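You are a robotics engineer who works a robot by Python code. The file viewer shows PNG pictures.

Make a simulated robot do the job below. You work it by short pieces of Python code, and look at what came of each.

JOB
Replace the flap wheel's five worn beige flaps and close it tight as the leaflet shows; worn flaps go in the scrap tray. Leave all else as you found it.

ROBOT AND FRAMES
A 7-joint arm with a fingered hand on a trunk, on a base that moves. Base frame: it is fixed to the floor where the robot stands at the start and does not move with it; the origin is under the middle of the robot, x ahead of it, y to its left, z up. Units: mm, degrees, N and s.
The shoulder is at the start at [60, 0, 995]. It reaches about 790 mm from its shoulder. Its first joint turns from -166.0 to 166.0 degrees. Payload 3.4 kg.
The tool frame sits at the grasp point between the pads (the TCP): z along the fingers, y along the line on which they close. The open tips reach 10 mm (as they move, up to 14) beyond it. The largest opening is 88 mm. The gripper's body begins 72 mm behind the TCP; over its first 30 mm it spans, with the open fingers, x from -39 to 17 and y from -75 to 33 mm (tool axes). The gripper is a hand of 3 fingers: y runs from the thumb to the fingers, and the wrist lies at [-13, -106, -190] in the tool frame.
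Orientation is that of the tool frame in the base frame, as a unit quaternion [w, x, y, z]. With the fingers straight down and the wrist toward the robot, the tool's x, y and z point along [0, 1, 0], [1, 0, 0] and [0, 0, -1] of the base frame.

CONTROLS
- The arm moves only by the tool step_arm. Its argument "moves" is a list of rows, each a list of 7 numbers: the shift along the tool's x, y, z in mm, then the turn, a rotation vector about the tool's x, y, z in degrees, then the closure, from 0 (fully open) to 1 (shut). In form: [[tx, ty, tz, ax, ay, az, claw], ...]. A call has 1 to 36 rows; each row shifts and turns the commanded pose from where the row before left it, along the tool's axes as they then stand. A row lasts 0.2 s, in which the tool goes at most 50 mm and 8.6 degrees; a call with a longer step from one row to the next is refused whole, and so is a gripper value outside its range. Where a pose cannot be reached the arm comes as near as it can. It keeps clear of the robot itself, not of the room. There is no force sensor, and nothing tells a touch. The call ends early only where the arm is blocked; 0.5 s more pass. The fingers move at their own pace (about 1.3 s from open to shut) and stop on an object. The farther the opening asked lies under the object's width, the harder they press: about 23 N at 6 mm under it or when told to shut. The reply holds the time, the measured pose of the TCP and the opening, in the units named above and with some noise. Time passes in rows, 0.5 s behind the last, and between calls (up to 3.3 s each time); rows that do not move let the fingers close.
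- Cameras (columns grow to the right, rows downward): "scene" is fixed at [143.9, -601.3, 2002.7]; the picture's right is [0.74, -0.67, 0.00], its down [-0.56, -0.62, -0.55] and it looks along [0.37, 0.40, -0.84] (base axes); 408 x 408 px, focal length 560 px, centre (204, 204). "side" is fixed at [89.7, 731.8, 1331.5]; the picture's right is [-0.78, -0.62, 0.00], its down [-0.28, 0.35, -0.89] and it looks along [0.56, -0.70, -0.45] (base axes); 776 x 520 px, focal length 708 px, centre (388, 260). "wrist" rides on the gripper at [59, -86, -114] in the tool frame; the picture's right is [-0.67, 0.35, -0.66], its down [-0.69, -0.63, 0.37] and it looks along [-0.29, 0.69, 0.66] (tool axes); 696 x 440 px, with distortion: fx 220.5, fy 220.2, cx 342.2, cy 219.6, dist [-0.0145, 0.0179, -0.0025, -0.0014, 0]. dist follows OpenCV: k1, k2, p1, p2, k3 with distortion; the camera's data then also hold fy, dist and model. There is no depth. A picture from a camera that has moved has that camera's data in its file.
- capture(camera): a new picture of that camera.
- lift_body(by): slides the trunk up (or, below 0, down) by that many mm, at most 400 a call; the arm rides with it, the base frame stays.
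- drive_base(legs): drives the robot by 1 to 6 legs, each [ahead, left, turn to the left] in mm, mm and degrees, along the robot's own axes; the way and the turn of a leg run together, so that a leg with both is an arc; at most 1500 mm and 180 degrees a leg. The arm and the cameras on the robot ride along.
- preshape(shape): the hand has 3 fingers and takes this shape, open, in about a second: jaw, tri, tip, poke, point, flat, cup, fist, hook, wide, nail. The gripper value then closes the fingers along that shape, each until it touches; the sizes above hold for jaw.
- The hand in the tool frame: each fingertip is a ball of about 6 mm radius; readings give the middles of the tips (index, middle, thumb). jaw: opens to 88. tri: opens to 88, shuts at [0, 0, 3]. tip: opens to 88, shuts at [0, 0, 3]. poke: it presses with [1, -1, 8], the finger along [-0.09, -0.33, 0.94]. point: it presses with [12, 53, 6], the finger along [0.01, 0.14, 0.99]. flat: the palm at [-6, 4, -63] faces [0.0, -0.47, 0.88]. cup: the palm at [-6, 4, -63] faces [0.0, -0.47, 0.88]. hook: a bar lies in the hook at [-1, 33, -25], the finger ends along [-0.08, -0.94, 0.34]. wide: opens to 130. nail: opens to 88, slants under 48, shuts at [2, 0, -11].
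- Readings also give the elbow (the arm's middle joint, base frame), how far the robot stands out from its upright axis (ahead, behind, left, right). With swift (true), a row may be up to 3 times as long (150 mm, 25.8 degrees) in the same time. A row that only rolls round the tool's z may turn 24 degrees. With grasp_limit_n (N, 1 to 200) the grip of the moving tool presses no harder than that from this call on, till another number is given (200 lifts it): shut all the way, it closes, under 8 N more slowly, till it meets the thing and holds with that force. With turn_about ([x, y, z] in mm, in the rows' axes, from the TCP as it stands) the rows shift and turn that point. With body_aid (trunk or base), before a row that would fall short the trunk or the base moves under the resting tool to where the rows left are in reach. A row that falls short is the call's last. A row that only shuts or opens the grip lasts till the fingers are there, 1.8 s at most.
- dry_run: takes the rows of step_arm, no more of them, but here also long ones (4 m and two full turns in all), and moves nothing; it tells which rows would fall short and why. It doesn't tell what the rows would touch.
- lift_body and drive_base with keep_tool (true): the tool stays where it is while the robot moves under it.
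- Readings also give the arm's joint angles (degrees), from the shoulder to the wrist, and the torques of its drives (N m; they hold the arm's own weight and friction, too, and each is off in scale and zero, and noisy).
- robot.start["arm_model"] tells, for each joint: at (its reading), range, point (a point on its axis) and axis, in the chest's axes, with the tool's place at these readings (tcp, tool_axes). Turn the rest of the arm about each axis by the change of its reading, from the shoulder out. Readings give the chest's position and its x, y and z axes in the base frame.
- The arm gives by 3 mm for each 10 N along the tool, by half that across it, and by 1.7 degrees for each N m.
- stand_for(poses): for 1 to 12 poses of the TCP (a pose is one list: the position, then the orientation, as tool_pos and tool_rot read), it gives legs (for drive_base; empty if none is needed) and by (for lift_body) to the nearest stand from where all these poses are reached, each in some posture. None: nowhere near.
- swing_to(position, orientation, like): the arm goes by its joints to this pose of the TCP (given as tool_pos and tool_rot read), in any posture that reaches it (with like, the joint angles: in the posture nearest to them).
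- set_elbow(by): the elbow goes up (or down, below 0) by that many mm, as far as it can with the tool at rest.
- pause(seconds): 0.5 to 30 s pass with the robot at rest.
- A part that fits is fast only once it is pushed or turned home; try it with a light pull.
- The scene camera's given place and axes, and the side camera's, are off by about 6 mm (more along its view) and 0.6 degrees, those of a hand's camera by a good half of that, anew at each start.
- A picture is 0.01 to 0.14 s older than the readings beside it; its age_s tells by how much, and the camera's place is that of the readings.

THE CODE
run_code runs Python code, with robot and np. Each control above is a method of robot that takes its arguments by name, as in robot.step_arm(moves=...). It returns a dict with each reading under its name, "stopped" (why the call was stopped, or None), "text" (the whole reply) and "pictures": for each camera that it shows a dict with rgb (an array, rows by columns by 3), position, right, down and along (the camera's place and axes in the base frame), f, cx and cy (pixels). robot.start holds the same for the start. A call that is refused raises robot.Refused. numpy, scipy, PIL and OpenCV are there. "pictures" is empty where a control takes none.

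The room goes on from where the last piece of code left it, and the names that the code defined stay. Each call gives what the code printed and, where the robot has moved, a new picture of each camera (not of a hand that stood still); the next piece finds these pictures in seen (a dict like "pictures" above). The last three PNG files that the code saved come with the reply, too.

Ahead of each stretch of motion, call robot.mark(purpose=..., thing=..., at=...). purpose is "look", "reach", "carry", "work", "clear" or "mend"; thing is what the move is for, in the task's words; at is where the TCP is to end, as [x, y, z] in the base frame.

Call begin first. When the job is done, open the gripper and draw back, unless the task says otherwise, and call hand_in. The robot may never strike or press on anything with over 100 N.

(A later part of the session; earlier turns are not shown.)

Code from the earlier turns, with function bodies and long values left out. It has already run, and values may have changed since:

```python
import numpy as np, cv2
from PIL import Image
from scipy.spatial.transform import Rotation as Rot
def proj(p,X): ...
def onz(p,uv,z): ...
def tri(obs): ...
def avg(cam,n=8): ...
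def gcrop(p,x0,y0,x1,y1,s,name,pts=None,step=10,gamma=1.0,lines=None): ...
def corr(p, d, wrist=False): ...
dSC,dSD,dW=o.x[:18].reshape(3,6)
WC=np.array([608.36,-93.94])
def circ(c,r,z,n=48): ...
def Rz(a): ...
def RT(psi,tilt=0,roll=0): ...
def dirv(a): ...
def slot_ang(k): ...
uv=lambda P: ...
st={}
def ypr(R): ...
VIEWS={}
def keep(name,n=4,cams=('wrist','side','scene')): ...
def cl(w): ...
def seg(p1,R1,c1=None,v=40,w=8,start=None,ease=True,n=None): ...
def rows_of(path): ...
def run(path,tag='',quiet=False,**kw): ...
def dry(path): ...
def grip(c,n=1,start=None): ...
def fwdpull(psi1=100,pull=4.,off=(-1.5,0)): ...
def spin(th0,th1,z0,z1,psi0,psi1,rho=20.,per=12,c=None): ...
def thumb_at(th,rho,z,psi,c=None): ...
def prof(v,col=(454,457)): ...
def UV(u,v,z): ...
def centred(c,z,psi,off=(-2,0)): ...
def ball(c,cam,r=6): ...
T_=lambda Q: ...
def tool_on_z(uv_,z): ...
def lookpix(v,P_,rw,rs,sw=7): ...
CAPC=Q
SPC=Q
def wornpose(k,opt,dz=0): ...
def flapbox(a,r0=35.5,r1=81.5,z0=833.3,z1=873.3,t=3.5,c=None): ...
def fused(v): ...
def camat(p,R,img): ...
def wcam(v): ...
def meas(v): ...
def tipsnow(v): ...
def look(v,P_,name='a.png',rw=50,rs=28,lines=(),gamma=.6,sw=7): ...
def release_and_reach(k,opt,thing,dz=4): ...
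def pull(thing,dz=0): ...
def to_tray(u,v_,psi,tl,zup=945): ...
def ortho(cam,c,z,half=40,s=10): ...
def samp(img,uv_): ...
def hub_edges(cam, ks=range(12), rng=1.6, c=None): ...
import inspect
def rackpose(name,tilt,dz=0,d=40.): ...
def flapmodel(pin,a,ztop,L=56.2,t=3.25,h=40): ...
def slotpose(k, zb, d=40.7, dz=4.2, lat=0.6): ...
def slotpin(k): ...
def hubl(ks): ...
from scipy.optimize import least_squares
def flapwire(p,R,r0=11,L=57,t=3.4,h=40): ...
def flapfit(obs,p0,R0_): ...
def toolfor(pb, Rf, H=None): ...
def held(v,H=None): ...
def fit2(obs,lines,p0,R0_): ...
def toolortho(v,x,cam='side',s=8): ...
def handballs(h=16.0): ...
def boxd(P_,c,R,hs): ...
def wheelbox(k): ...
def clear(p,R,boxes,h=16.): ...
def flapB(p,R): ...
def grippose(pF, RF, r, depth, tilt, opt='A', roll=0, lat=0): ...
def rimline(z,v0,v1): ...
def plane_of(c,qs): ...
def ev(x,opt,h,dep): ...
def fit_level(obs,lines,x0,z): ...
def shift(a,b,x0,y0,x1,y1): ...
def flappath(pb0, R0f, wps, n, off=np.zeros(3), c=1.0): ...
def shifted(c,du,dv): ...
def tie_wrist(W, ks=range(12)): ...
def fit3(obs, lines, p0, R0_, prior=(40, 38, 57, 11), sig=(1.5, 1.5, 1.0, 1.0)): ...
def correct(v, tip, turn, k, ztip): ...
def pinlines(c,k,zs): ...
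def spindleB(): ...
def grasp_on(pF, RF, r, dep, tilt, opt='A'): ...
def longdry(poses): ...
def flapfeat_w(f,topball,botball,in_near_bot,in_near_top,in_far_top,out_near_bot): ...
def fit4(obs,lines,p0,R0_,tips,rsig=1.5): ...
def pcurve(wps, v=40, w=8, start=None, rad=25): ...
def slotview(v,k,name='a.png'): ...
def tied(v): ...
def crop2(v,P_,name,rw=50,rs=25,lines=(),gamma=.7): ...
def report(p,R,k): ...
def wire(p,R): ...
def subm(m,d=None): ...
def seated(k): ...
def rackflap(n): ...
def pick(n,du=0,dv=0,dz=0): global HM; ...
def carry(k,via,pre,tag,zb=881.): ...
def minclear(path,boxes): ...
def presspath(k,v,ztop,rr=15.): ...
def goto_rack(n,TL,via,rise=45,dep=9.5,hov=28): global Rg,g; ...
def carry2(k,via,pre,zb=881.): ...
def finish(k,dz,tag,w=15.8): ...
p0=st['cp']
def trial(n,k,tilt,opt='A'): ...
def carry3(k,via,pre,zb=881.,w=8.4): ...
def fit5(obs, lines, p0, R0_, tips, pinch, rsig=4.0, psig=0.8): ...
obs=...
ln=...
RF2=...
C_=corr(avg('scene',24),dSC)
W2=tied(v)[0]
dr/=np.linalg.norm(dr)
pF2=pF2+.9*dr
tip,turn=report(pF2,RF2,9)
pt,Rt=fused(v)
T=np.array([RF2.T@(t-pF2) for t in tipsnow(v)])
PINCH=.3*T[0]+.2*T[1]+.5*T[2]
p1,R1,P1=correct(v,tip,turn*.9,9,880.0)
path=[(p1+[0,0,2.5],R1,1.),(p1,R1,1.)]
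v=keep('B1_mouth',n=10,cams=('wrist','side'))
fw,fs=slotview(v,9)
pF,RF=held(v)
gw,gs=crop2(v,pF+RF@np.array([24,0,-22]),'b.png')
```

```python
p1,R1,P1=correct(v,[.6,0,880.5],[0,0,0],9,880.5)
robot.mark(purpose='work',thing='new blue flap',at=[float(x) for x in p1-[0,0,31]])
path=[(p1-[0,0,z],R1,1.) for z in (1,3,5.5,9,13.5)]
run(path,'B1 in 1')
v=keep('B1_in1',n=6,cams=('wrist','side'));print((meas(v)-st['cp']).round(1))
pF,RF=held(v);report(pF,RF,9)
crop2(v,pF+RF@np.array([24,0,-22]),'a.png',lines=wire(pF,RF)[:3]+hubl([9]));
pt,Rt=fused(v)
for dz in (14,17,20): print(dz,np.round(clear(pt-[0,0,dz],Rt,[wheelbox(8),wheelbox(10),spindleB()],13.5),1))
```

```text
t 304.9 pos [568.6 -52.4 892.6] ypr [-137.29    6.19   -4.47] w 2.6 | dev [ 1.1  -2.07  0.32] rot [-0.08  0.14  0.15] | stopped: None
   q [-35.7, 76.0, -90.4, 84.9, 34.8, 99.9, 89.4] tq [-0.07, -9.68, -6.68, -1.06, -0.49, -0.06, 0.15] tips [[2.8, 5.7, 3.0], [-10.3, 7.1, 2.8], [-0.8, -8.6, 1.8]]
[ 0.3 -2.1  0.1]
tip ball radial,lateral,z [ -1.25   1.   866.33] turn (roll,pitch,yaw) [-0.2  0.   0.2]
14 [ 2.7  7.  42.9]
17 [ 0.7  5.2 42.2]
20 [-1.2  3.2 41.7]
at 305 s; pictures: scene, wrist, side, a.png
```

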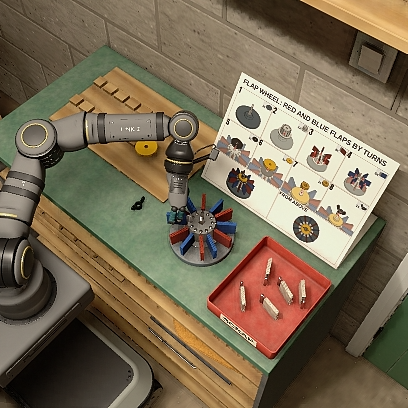

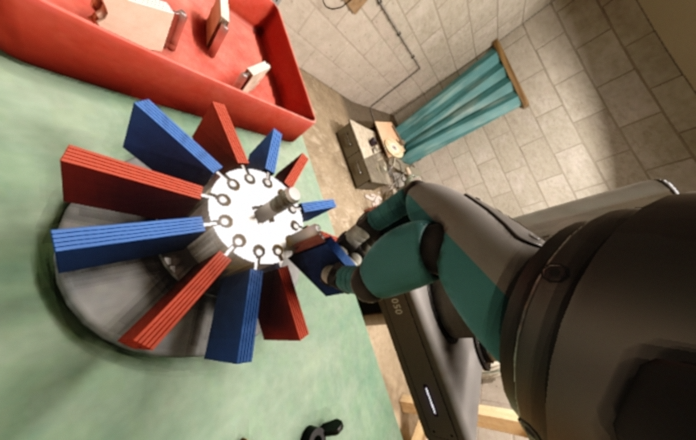

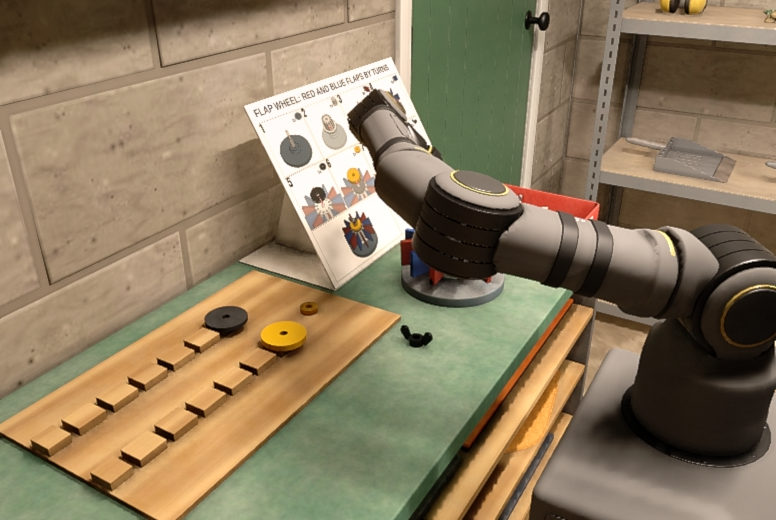

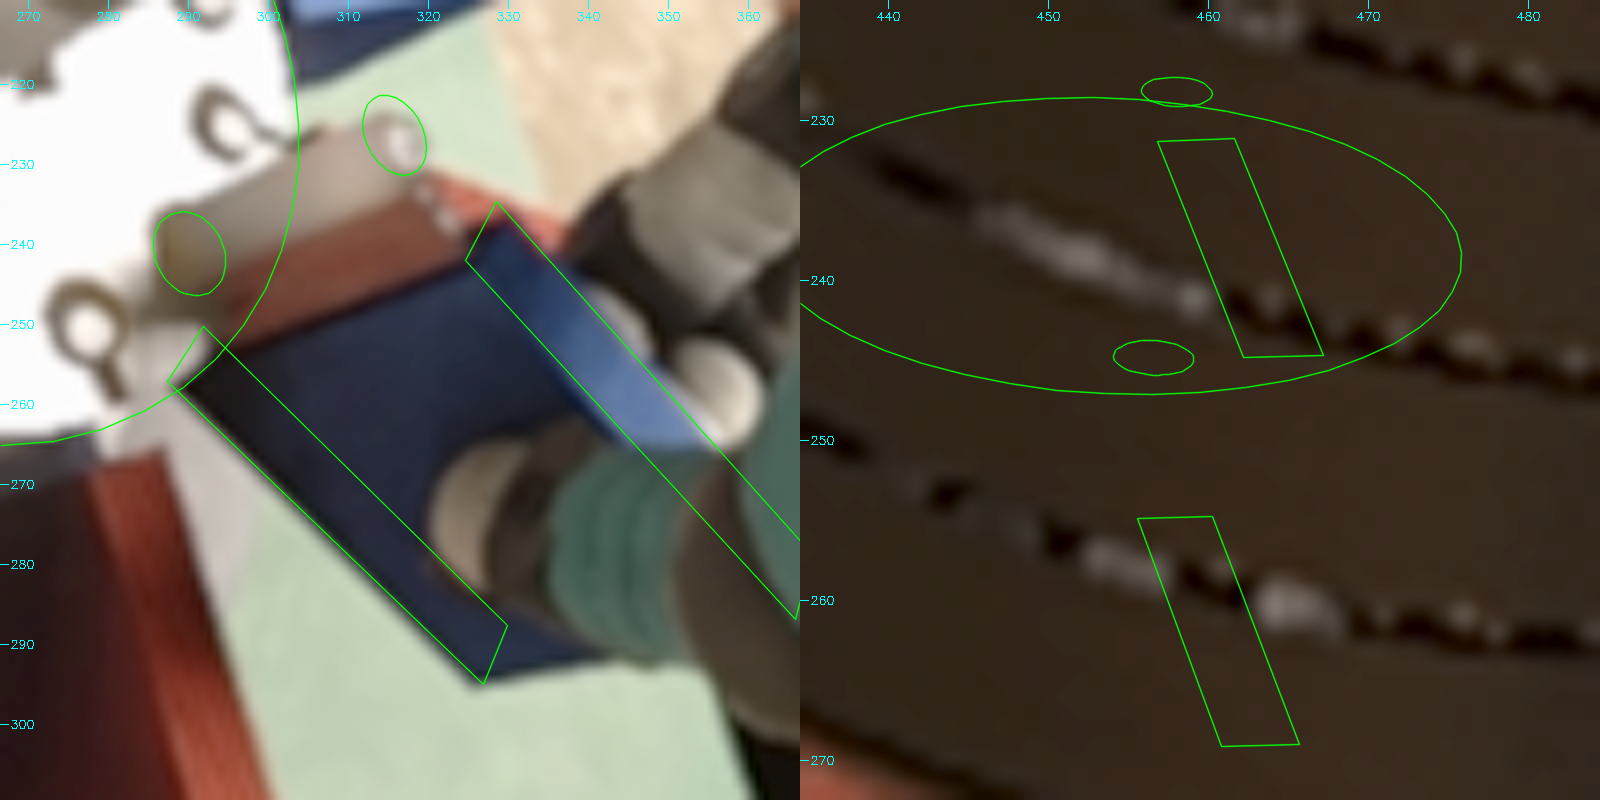

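```python
def finish(k,dz,tag,w=15.8,sh=(0,0)):
    path=seg(st['cp']-[0,0,dz]+Rz(slot_ang(k))@np.array([*sh,0.]),st['cR'],v=6,n=3,ease=False)
    path+=grip(1.,1,path[-1])+grip(cl(w),3,path[-1])
    run(path,tag)
    v=keep(tag,n=6,cams=('wrist','side'));print((meas(v)-st['cp']).round(1))
    crop2(v,slotpin(k)+12*dirv(slot_ang(k))+[0,0,872],'a.png',lines=seated(k)[:1]+hubl([k]));return v
v=finish(9,18,'B1_in2',sh=(.8,-.5))
gcrop(avg('scene',16),160,185,245,270,11,'b.png',gamma=.7);
```

```text
t 307.2 pos [568.6 -50.2 874. ] ypr [-137.39    6.14   -4.57] w 15.6 | dev [ 1.28 -0.79 -0.28] rot [-0.2   0.19  0.05] | stopped: None
   q [-36.0, 78.5, -89.6, 85.8, 37.3, 98.8, 89.9] tq [-0.35, -10.08, -6.81, -1.46, -0.42, 0.02, 0.09] tips [[4.9, 14.0, 3.1], [-9.3, 14.3, 3.3], [-0.2, -15.2, 2.2]]
[ 0.8 -1.8 -0.5]
at 307 s; pictures: scene, wrist, side, a.png, b.png
```

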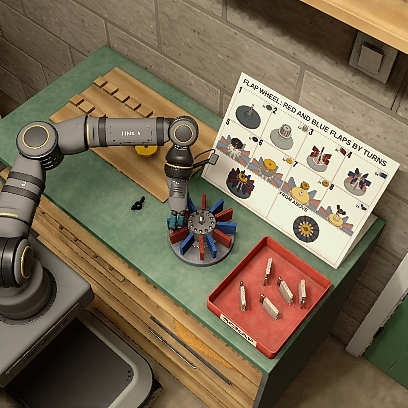

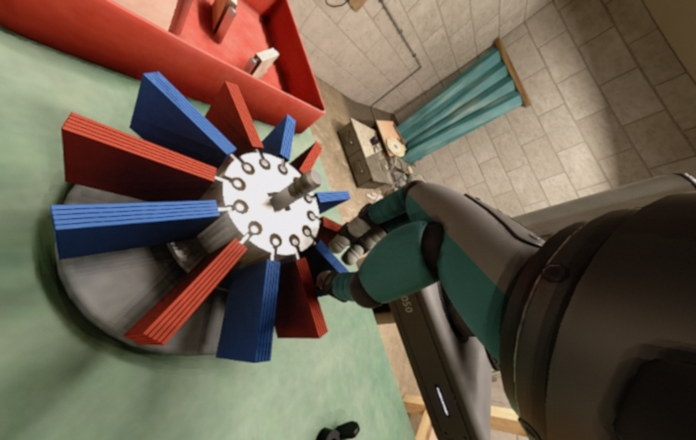

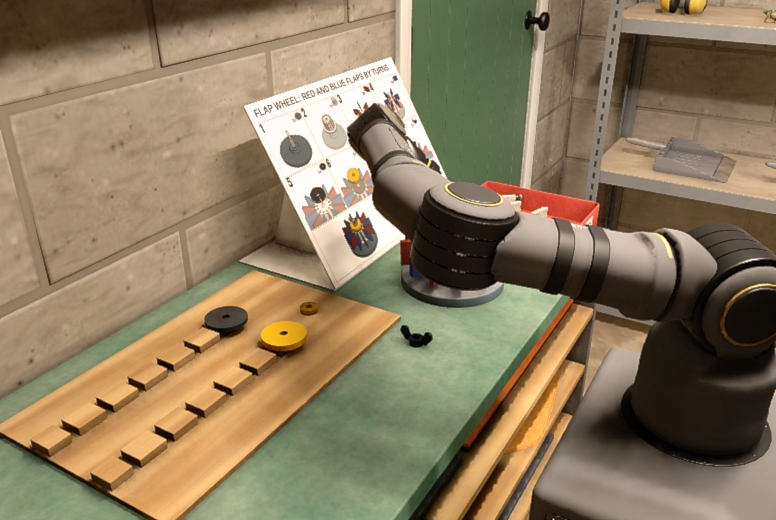

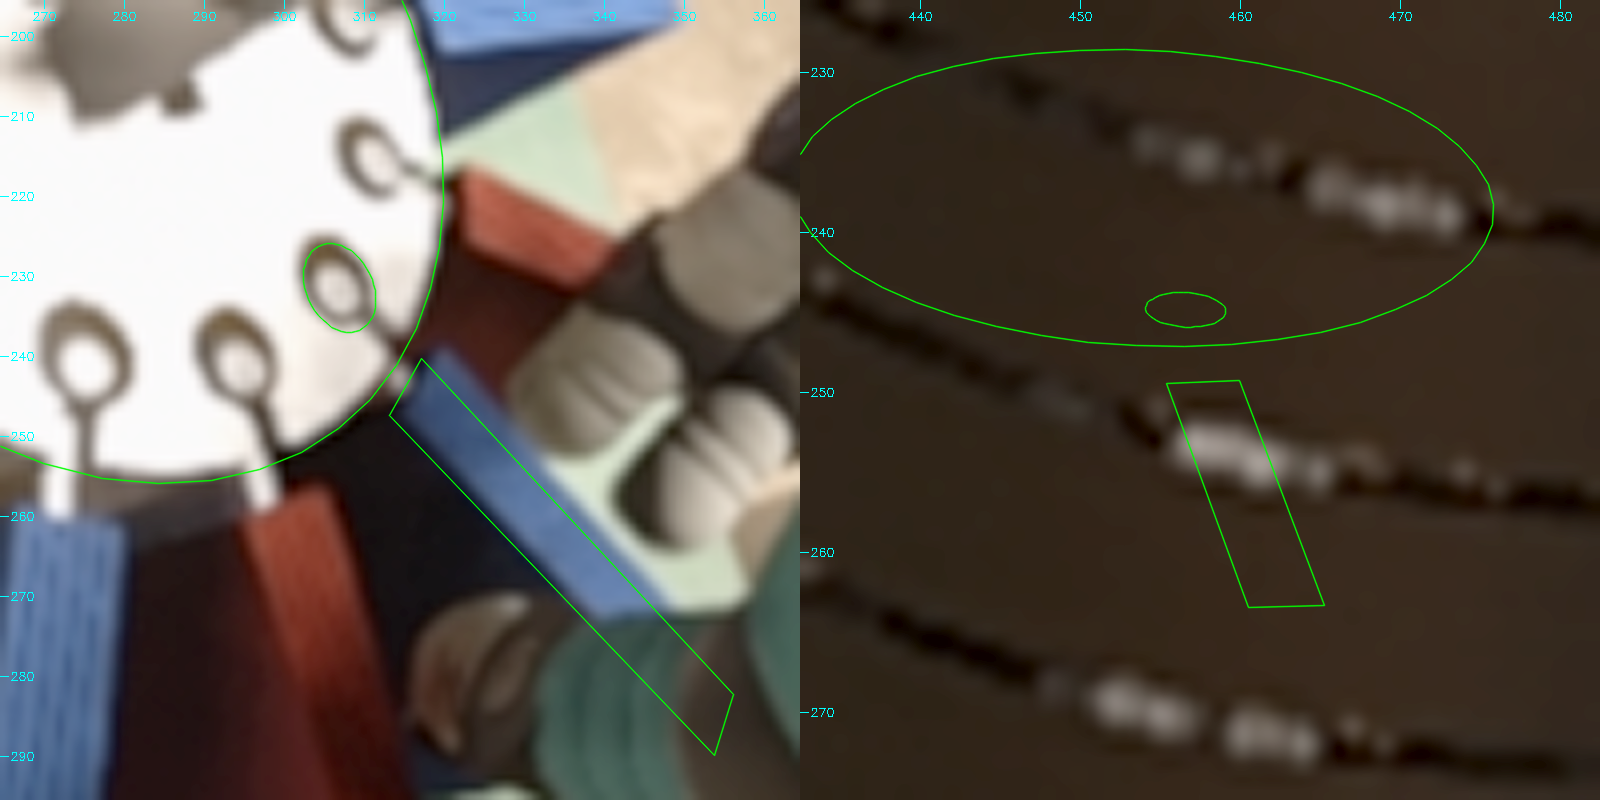

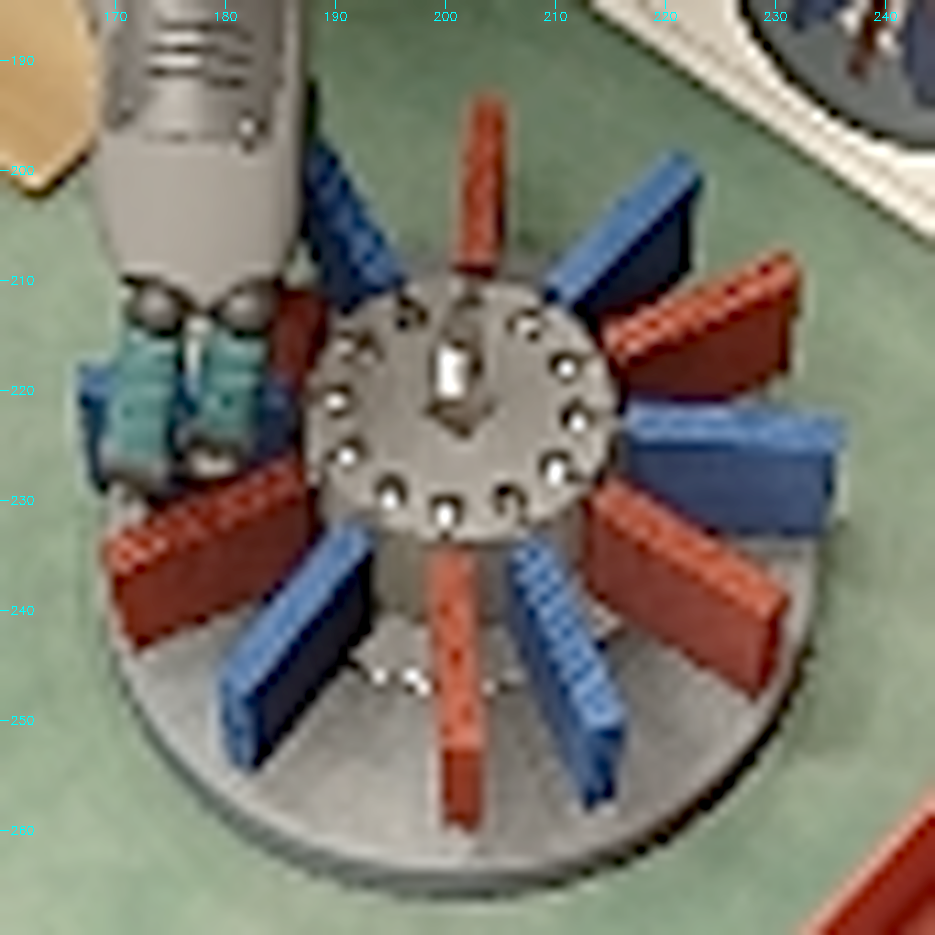

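```python
def rim_pts(c,ctr,R_,rng=2.5,angs=range(0,360,6),nrm=None,minstep=10):
    # edge points of a circle's outline: strongest colour step along the radius, in its plane
    img=c['rgb'].astype(np.float32);t=np.arange(-rng-.6,rng+.61,.1);out=[];A=np.eye(3) if nrm is None else nrm
    for a in angs:
        d=A@dirv(a);q=proj(c,ctr+np.outer(R_+t,d));g=samp(img,q);dg=np.linalg.norm(g[12:]-g[:-12],axis=1);i=np.argmax(dg)
        if 0<i<len(dg)-1 and dg[i]>minstep: out.append((a,q[i+6]))
    return out
def fit_circles(obs,x0,free_r=True):
    # obs: (cam,pixel,dz,ri); x: cx,cy,z,radii
    def res(x):
        return np.array([(np.linalg.norm(onz(c,q,x[2]+dz)[:2]-x[:2])-x[3+ri]) for c,q,dz,ri in obs])
    s=least_squares(res,x0,loss='soft_l1',f_scale=.4);return s.x,np.abs(s.fun).mean()
S_=corr(VIEWS['B1_in2']['side'],dSD)
for nm in ['over_R2','over_B3','washer_rel','washer_set']:
    print(nm,VIEWS[nm]['r']['fingertips'],VIEWS[nm]['cp'].round(1),np.round(ypr(VIEWS[nm]['cR'])))
for nm in ['washer_gripped','cap_gripped','cap_set','spacer_gripped','nut_gripped']:
    print(nm,VIEWS[nm]['r']['fingertips'],VIEWS[nm]['r']['grip_width'],VIEWS[nm]['cp'].round(1),np.round(ypr(VIEWS[nm]['cR'])))
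WSH=UV(795,113,821)
W=wcam(VIEWS['over_R2'])
a=gcrop(S_,195,295,325,360,10,None,gamma=.7,lines=[proj(S_,circ(WSH,28.5,821)),proj(S_,circ(CAPC,29.5,825.8)),proj(S_,circ(SPC,12,813.6))])
b=gcrop(W,160,305,420,440,5,None,gamma=.6,lines=[proj(W,circ(WSH,28.5,821)),proj(W,circ(CAPC,29.5,825.8)),proj(W,circ(CAPC,5,825.8))])
Image.fromarray(np.vstack([a,b])).save('a.png')
```

```text
over_R2 [[5.5, 16.0, 3.2], [-9.1, 15.7, 3.2], [-0.4, -16.0, 1.6]] [679.3 278.5 864. ] [ 98. -10.  -0.]
over_B3 [[5.1, 14.9, 2.8], [-9.4, 16.0, 3.2], [-0.2, -17.1, 1.5]] [759.  337.8 862.6] [98. 20. -0.]
washer_rel [[0.0, 42.5, 3.5], [-7.1, -3.0, -39.6], [0.2, -44.1, 1.4]] [754.6 194.5 879.1] [-30.  -0.  -0.]
washer_set [[0.5, 29.7, -10.4], [-7.1, -2.7, -49.3], [1.0, -28.7, -10.0]] [764.6 214.5 819.1] [-30.  -0.  -0.]
washer_gripped [[4.7, 31.6, 4.0], [-9.5, 32.8, 4.1], [-0.1, -32.3, 2.7]] 53.2 [608.2 -90.5 883. ] [-30.  -0.  -0.]
cap_gripped [[5.4, 31.0, 3.0], [-10.2, 30.8, 3.7], [0.5, -31.3, 2.7]] 49.4 [609.3 -92.5 886.3] [-82.  -0.  -0.]
cap_set [[3.9, 29.6, 4.2], [-8.4, 31.1, 2.6], [-0.1, -31.3, 2.1]] 47.6 [677.9 206.5 820.4] [-30.  -0.  -0.]
spacer_gripped [[4.8, 15.1, 3.6], [-9.0, 14.5, 4.3], [-0.3, -18.9, 3.2]] 17.9 [610.3 -91.8 897.3] [-82.  -0.  -0.]
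nut_gripped [[4.8, 11.6, 2.8], [-9.1, 10.9, 4.0], [1.4, -13.3, 2.8]] 11.5 [609.  -93.6 912.3] [-125.   -0.   -0.]
at 307 s; pictures: a.png
```

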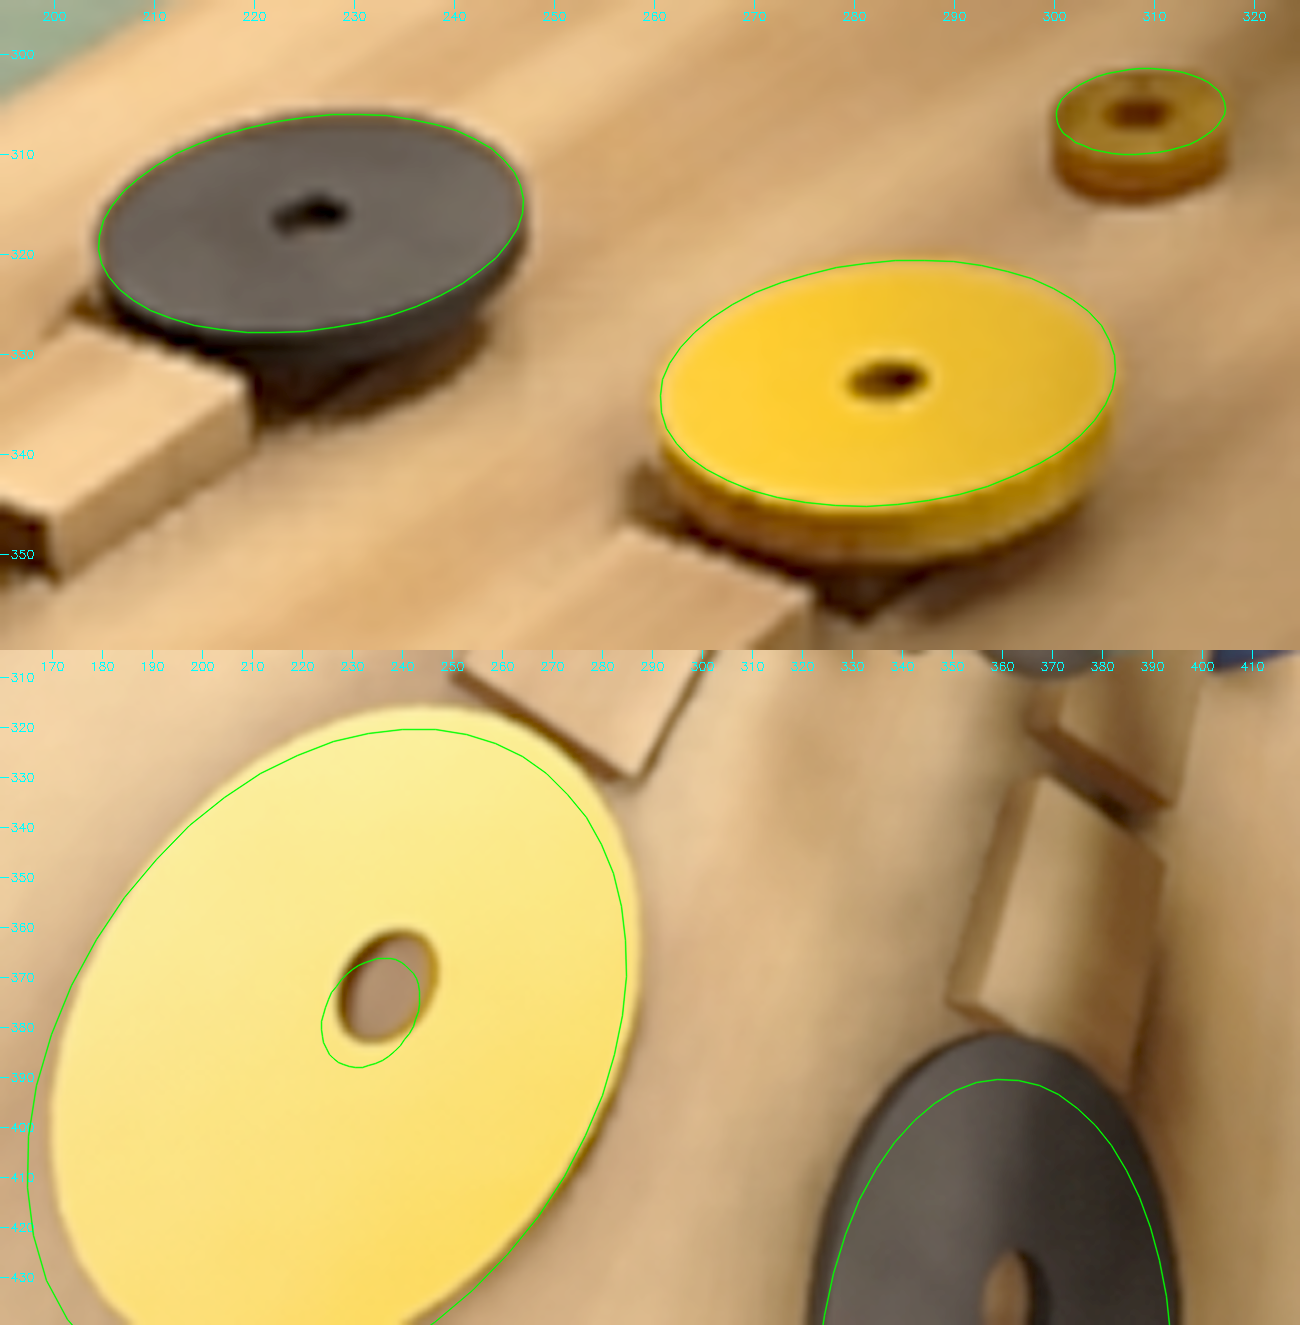

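```python
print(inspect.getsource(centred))
WSH=UV(795.5,116,821.7);PW=0.
gw_=centred(WSH,822.7,PW,-2)
print(gw_)
p0=st['cp']
path=seg(p0+[0,0,40],st['cR'],cl(20),v=25,ease=False)
path+=pcurve([(p0+[-3,10,62],(-130,5,-3),cl(24)),(UV(680,10,925),(-65,0),cl(55)),(gw_+[0,0,55],(PW,0),cl(70)),(gw_+[0,0,24],(PW,0),cl(70))],v=42,w=8.4,start=path[-1],rad=30)
print(len(path));dry(path+[(gw_,RT(PW),cl(70))])
```

```text
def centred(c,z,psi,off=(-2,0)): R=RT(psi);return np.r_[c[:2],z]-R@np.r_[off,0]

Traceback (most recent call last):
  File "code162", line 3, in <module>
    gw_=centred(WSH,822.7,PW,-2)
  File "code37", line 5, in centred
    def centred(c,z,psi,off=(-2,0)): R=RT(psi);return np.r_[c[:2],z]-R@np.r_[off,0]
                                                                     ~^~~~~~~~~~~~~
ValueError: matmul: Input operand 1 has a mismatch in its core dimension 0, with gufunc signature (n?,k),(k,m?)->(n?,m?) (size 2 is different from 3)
at 307 s; pictures: none, as the robot has not moved
```

```python
gw_=centred(WSH,822.7,PW,(-2,0))
p0=st['cp']
path=seg(p0+[0,0,40],st['cR'],cl(20),v=25,ease=False)
path+=pcurve([(p0+[-3,10,62],(-130,5,-3),cl(24)),(UV(680,10,925),(-65,0),cl(55)),(gw_+[0,0,55],(PW,0),cl(70)),(gw_+[0,0,24],(PW,0),cl(70))],v=42,w=8.4,start=path[-1],rad=30)
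tx=robot.dry_run(moves=rows_of(path+[(gw_,RT(PW),cl(70))]))['text'];print(len(path),tx);assert tx.startswith('every row')
robot.mark(purpose='reach',thing='black washer',at=[float(x) for x in gw_])
run(path,'to washer')
v=keep('over_washer2');print((meas(v)-st['cp']).round(1))
fw,fs=look(v,WSH,rw=60,rs=35,lines=[circ(WSH,28.5,821.7),circ(WSH,5.1,821.7)])
```

```text
20 every row is in reach
fingertips at the last pose, as now bent (base frame): [[788.0, 227.0, 819.0], [788.0, 213.0, 819.0], [759.0, 222.0, 819.0]]
t 311.8 pos [772.8 222.3 845.8] ypr [ 0.   -0.   -0.16] w 71.0 | dev [-0.37  0.11 -0.9 ] rot [ 0.   -0.16  0.  ] | stopped: None
   q [-42.9, 55.9, -53.2, 76.6, 51.7, 32.6, -10.2] tq [-0.16, -12.34, -4.46, -3.7, 0.04, -0.57, 0.03] tips [[6.4, 40.8, 2.9], [-8.7, 41.4, 3.0], [-0.9, -42.3, 3.6]]
[ 0.1 -0.2 -0.3]
at 312 s; pictures: scene, wrist, side, a.png
```

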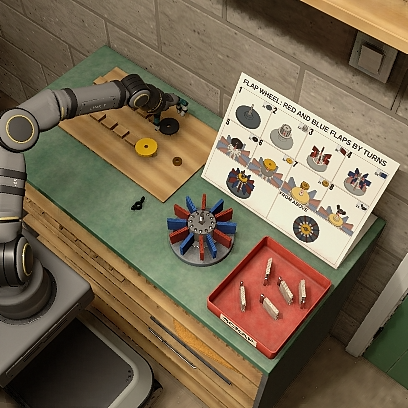

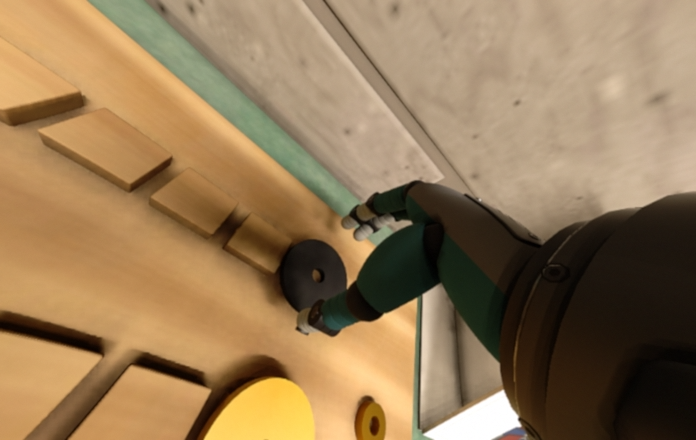

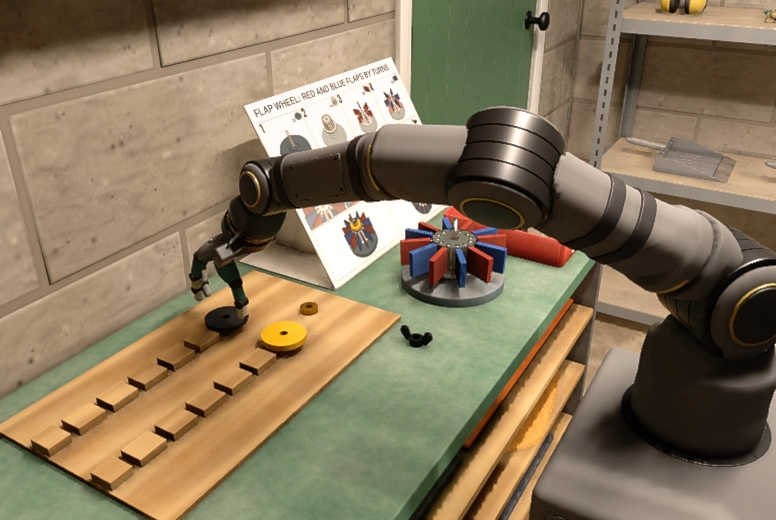

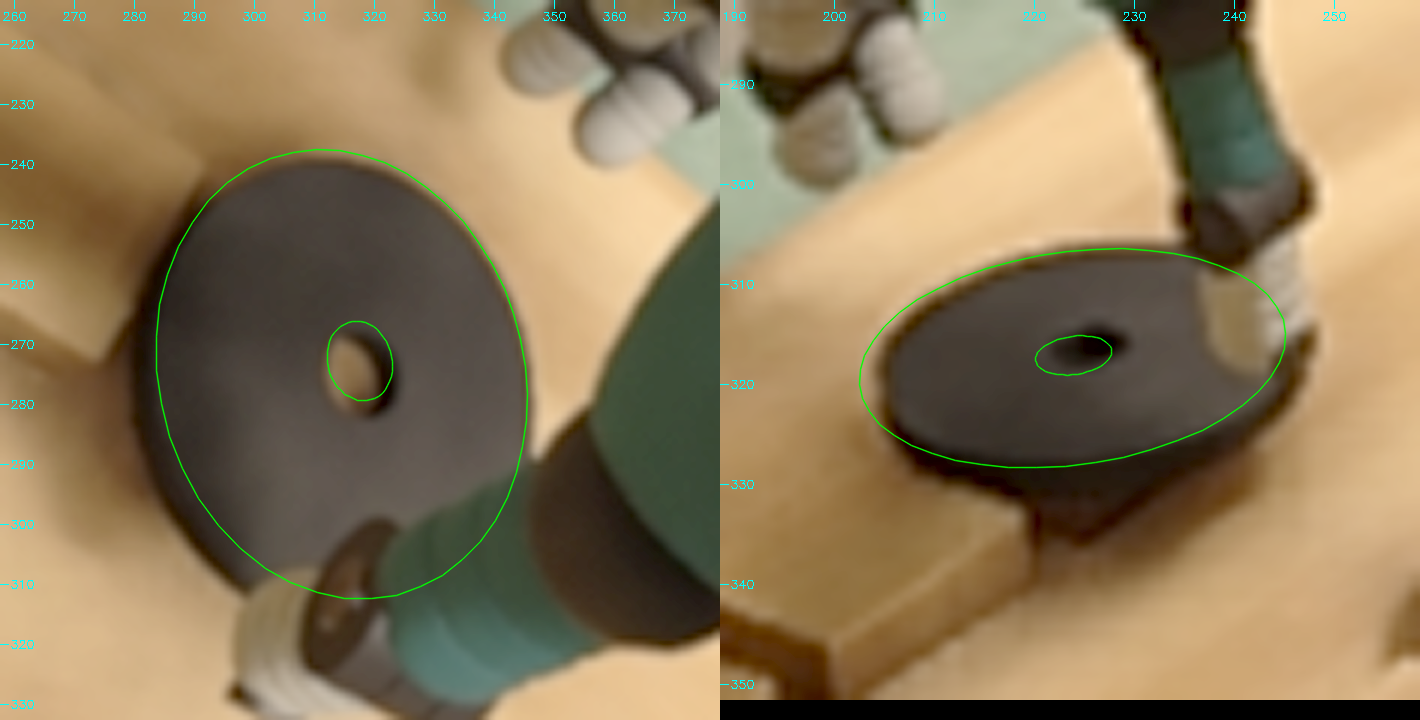

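```python
W=wcam(v);S_=corr(v['side'],dSD)
def toprim(c,ctr,R_,rng=2.0,skip=()):
    # the part of the top edge that is the far outline
    az=np.degrees(np.arctan2(*(c['position']-ctr)[1::-1]))
    E=rim_pts(c,ctr,R_,rng,angs=[a for a in np.arange(az+100,az+261,5)],minstep=18)
    return [(c,q,0,0) for a,q in E if 2<q[0]<693 and 2<q[1]<437 and not any(x0<q[0]<x1 and y0<q[1]<y1 for x0,y0,x1,y1 in skip)]
c0=UV(794.3,115,821.7)
o1=toprim(W,c0,28.5,skip=[(295,285,380,340)])
W2_=wcam(VIEWS['over_R2']);o2=toprim(W2_,UV(795.5,118,821.7),28.5,3)
print(len(o1),len(o2))
for z in (820,821,822,823):
    for o in (o1,o2):
        s=least_squares(lambda x:[np.linalg.norm(onz(c,q,z)[:2]-x)-28.5 for c,q,_,_ in o],c0[:2],loss='soft_l1',f_scale=.3);print(z,np.round(uv(np.r_[s.x,z]),1),round(np.abs(s.fun).mean(),2),end=' | ')
    print('hole',np.round(uv(onz(*fw(362,374),z)),1),'side',np.round(uv(onz(*fs(1088,346),z)),1))
print('hole tri',tri([fw(362,374),fs(1088,346)]))
for t,a,b in zip(tipsnow(v),[(542,55),(613,125)],[(815,148),(908,105)]):
    P_,e=tri([fw(*a),fs(*b)]);print((P_-t).round(1),e)
print([proj(S_,t).round(1) for t in tipsnow(v)],[fs(*b)[1] for b in [(815,148),(908,105),(1243,335)]])
```

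```text
23 13
820 [796.3 113.6 820. ] 0.25 | 820 [796.4 118.9 820. ] 0.18 | hole [794.9 114.1 820. ] side [797.4 111.2 820. ]
821 [795.5 114.2 821. ] 0.22 | 821 [795.6 118.6 821. ] 0.17 | hole [794.4 114.6 821. ] side [796.2 112.4 821. ]
822 [794.8 114.8 822. ] 0.2 | 822 [794.7 118.4 822. ] 0.17 | hole [793.9 115.2 822. ] side [795.  113.6 822. ]
823 [794.  115.4 823. ] 0.18 | 823 [793.9 118.1 823. ] 0.17 | hole [793.3 115.7 823. ] side [793.8 114.8 823. ]
hole tri (array([770.32, 219.92, 824.03]), [array([0.07, 0.23]), array([-0.13,  0.02])])
[ 2.  -1.4 -1.6] [array([-0.01,  0.03]), array([-0.02, -0.01])]
[ 0.3 -1.  -0.6] [array([-0.06,  0.64]), array([-0.38, -0.13])]
[array([[198. , 296.2]]), array([[206.5, 291.9]]), array([[242.8, 314.2]])] [array([198.05, 296.35]), array([207.35, 292.05]), array([240.85, 315.05])]
at 312 s; pictures: none, as the robot has not moved
```

```python
WSH=UV(794.2,115.1,822.5)
gw_=centred(WSH,823.6,PW,(-1.8,-.3))
run(seg(gw_,RT(PW),v=10),'astride washer')
v=keep('astride_washer2',n=8);print((meas(v)-st['cp']).round(1),[t.round(1) for t in tipsnow(v)])
fw,fs=look(v,WSH,rw=60,rs=35,lines=[circ(WSH,28.5,822.5),circ(WSH,28.5,818.3),circ(WSH,5.1,822.5)]+[circ(t,5.8,t[2]) for t in tipsnow(v)])
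fw,fs=look(v,WSH,name='b.png',rw=60,rs=35)
```

```text
t 313.1 pos [773.6 220.3 824.2] ypr [ 0.   -0.   -0.16] w 71.0 | dev [ 1.3  -0.63  0.6 ] rot [ 0.   -0.16  0.  ] | stopped: None
   q [-41.6, 57.3, -50.6, 77.3, 53.0, 29.5, -11.6] tq [0.03, -11.61, -4.5, -3.77, 0.0, -0.57, 0.02] tips [[6.4, 40.8, 2.9], [-8.7, 41.4, 3.0], [-0.9, -42.3, 3.6]]
[ 1.1 -0.7  0.1] [array([814.2, 226.7, 820.9]), array([814.8, 211.6, 820.8]), array([731.1, 219.4, 819.9])]
at 313 s; pictures: scene, wrist, side, a.png, b.png
```

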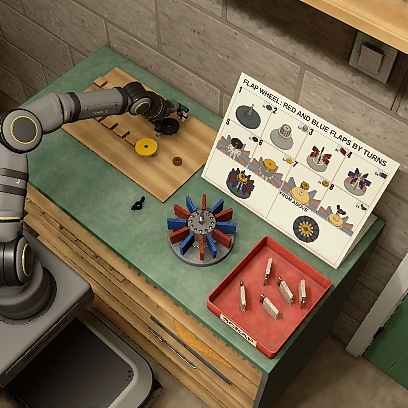

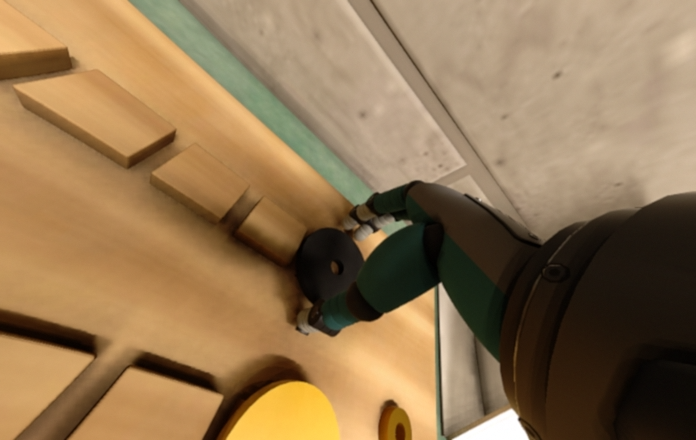

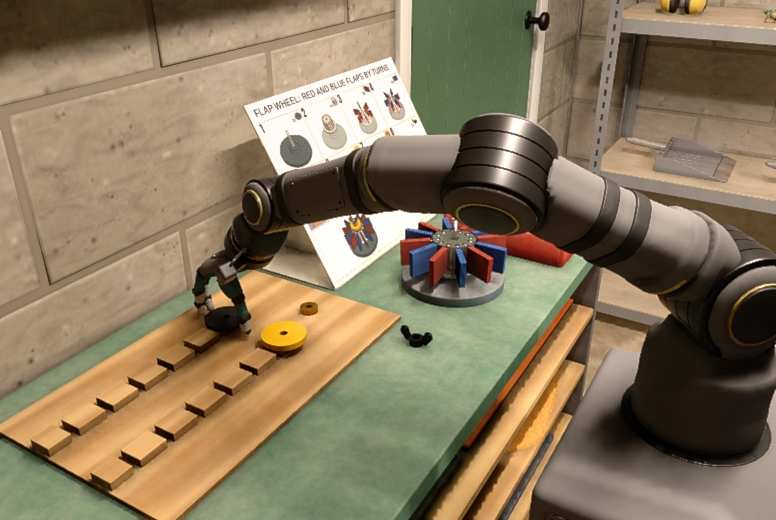

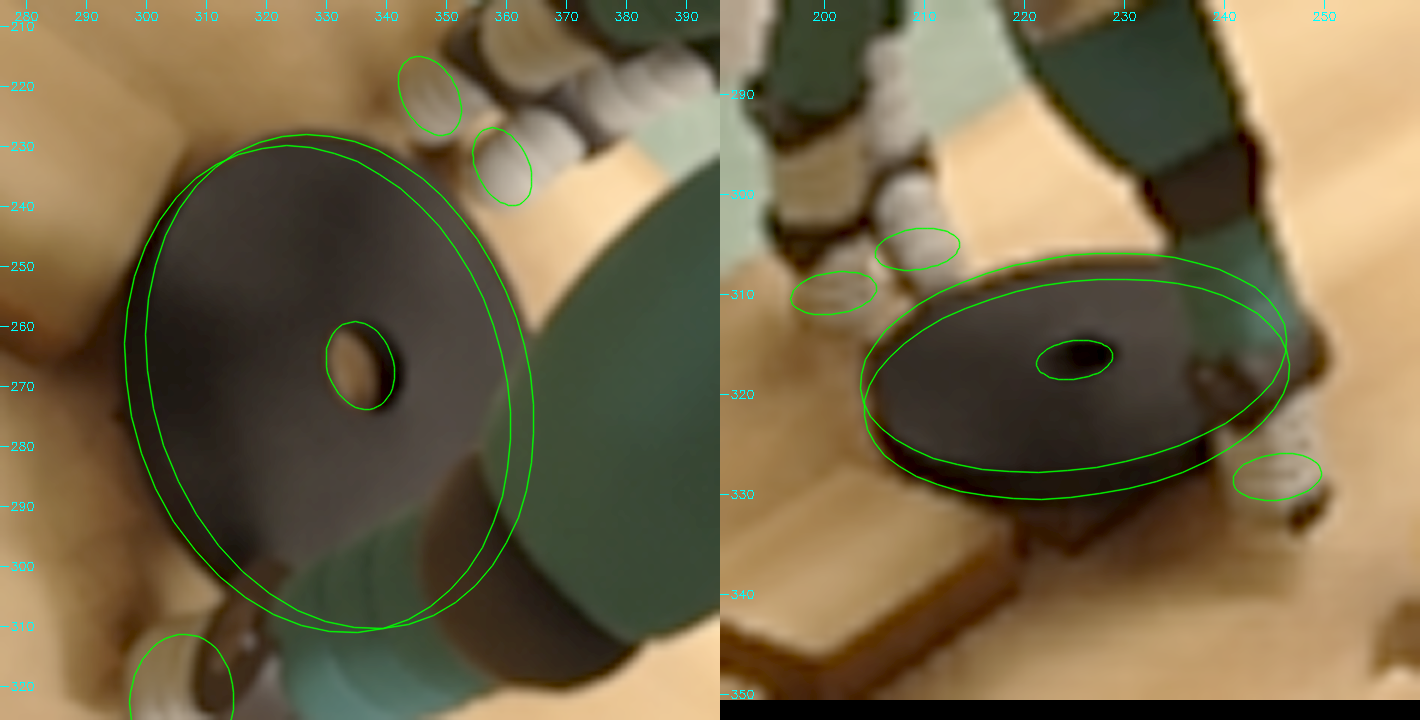

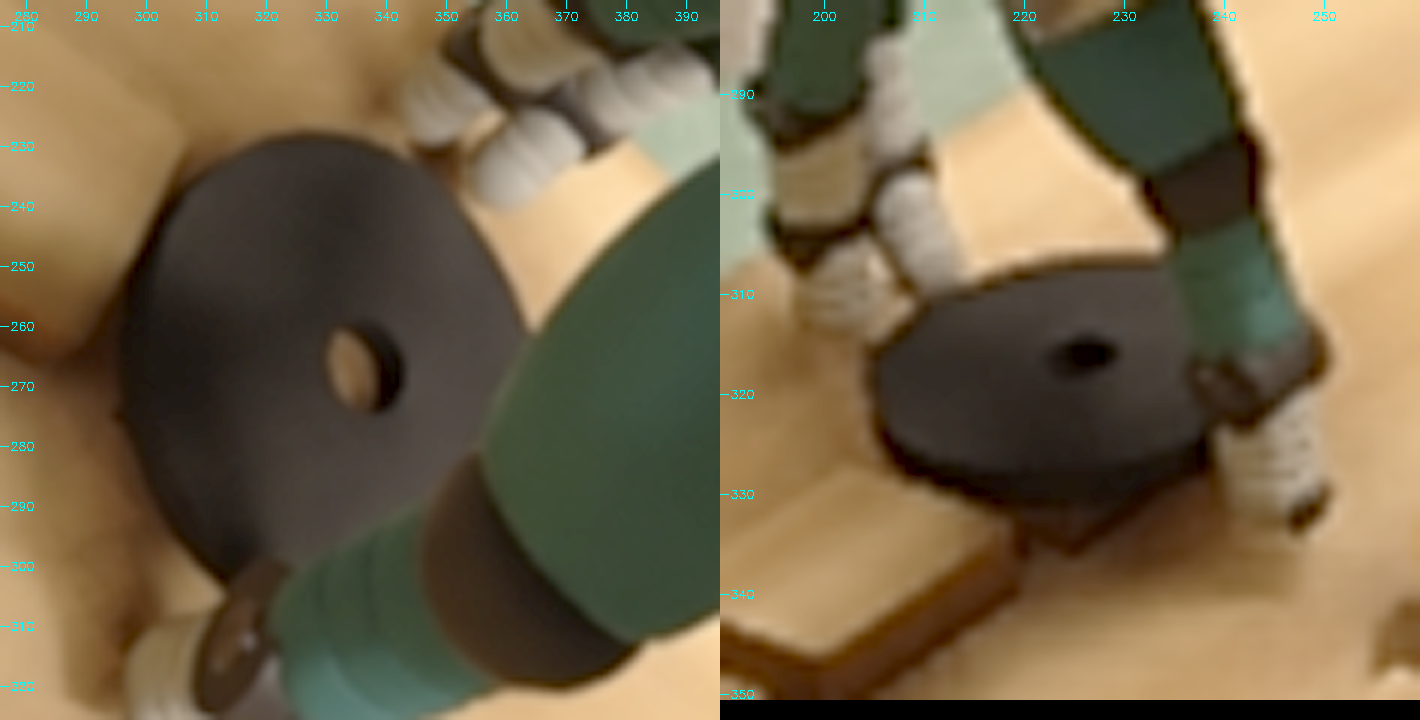

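```python
p1=st['cp']+[-.8,.3,-.3]
path=[(p1,RT(PW),cl(64))];path+=grip(1.,4,path[-1])
run(path,'grip washer',grasp_limit_n=12)
v0=keep('grip_washer2',cams=('wrist','side'))
robot.mark(purpose='carry',thing='black washer',at=[float(WC[0]),float(WC[1]),885.])
run([(p1+[0,0,z],RT(PW),1.) for z in (2,6,12,20)],'lift washer')
v=keep('lift_washer2',n=8,cams=('wrist','side'));pt,Rt=fused(v)
cW=pt+Rt@np.array([-2,-.3,1.])
fw,fs=look(v,cW,rw=60,rs=35,lines=[circ(cW,28.5,cW[2]),circ(cW,5.1,cW[2])])
Image.fromarray(np.hstack([gcrop(w['wrist'],285,215,385,315,7,None,gamma=.5) for w in (v0,v)])).save('b.png')
```

```text
t 315.4 pos [772.9 221.2 823.9] ypr [ 0.   -0.   -0.16] w 48.2 | dev [ 1.4  -0.03  0.6 ] rot [ 0.   -0.16  0.  ] | stopped: None
   q [-42.0, 57.1, -50.6, 77.8, 52.9, 29.3, -11.6] tq [-0.25, -12.1, -4.78, -3.85, 0.0, -0.51, 0.07] tips [[5.3, 31.1, 3.0], [-8.7, 30.3, 3.0], [-0.2, -31.0, 2.6]]
t 316.7 pos [774.  221.4 845.1] ypr [ 0.   -0.   -0.16] w 48.2 | dev [2.5  0.17 1.8 ] rot [ 0.   -0.16  0.  ] | stopped: None
   q [-43.3, 56.3, -53.8, 77.4, 53.6, 32.2, -11.7] tq [-0.49, -12.09, -5.09, -3.38, -0.06, -0.43, 0.14] tips [[5.3, 31.1, 3.0], [-8.7, 30.3, 3.0], [-0.2, -31.0, 2.6]]
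at 317 s; pictures: scene, wrist, side, a.png, b.png
```

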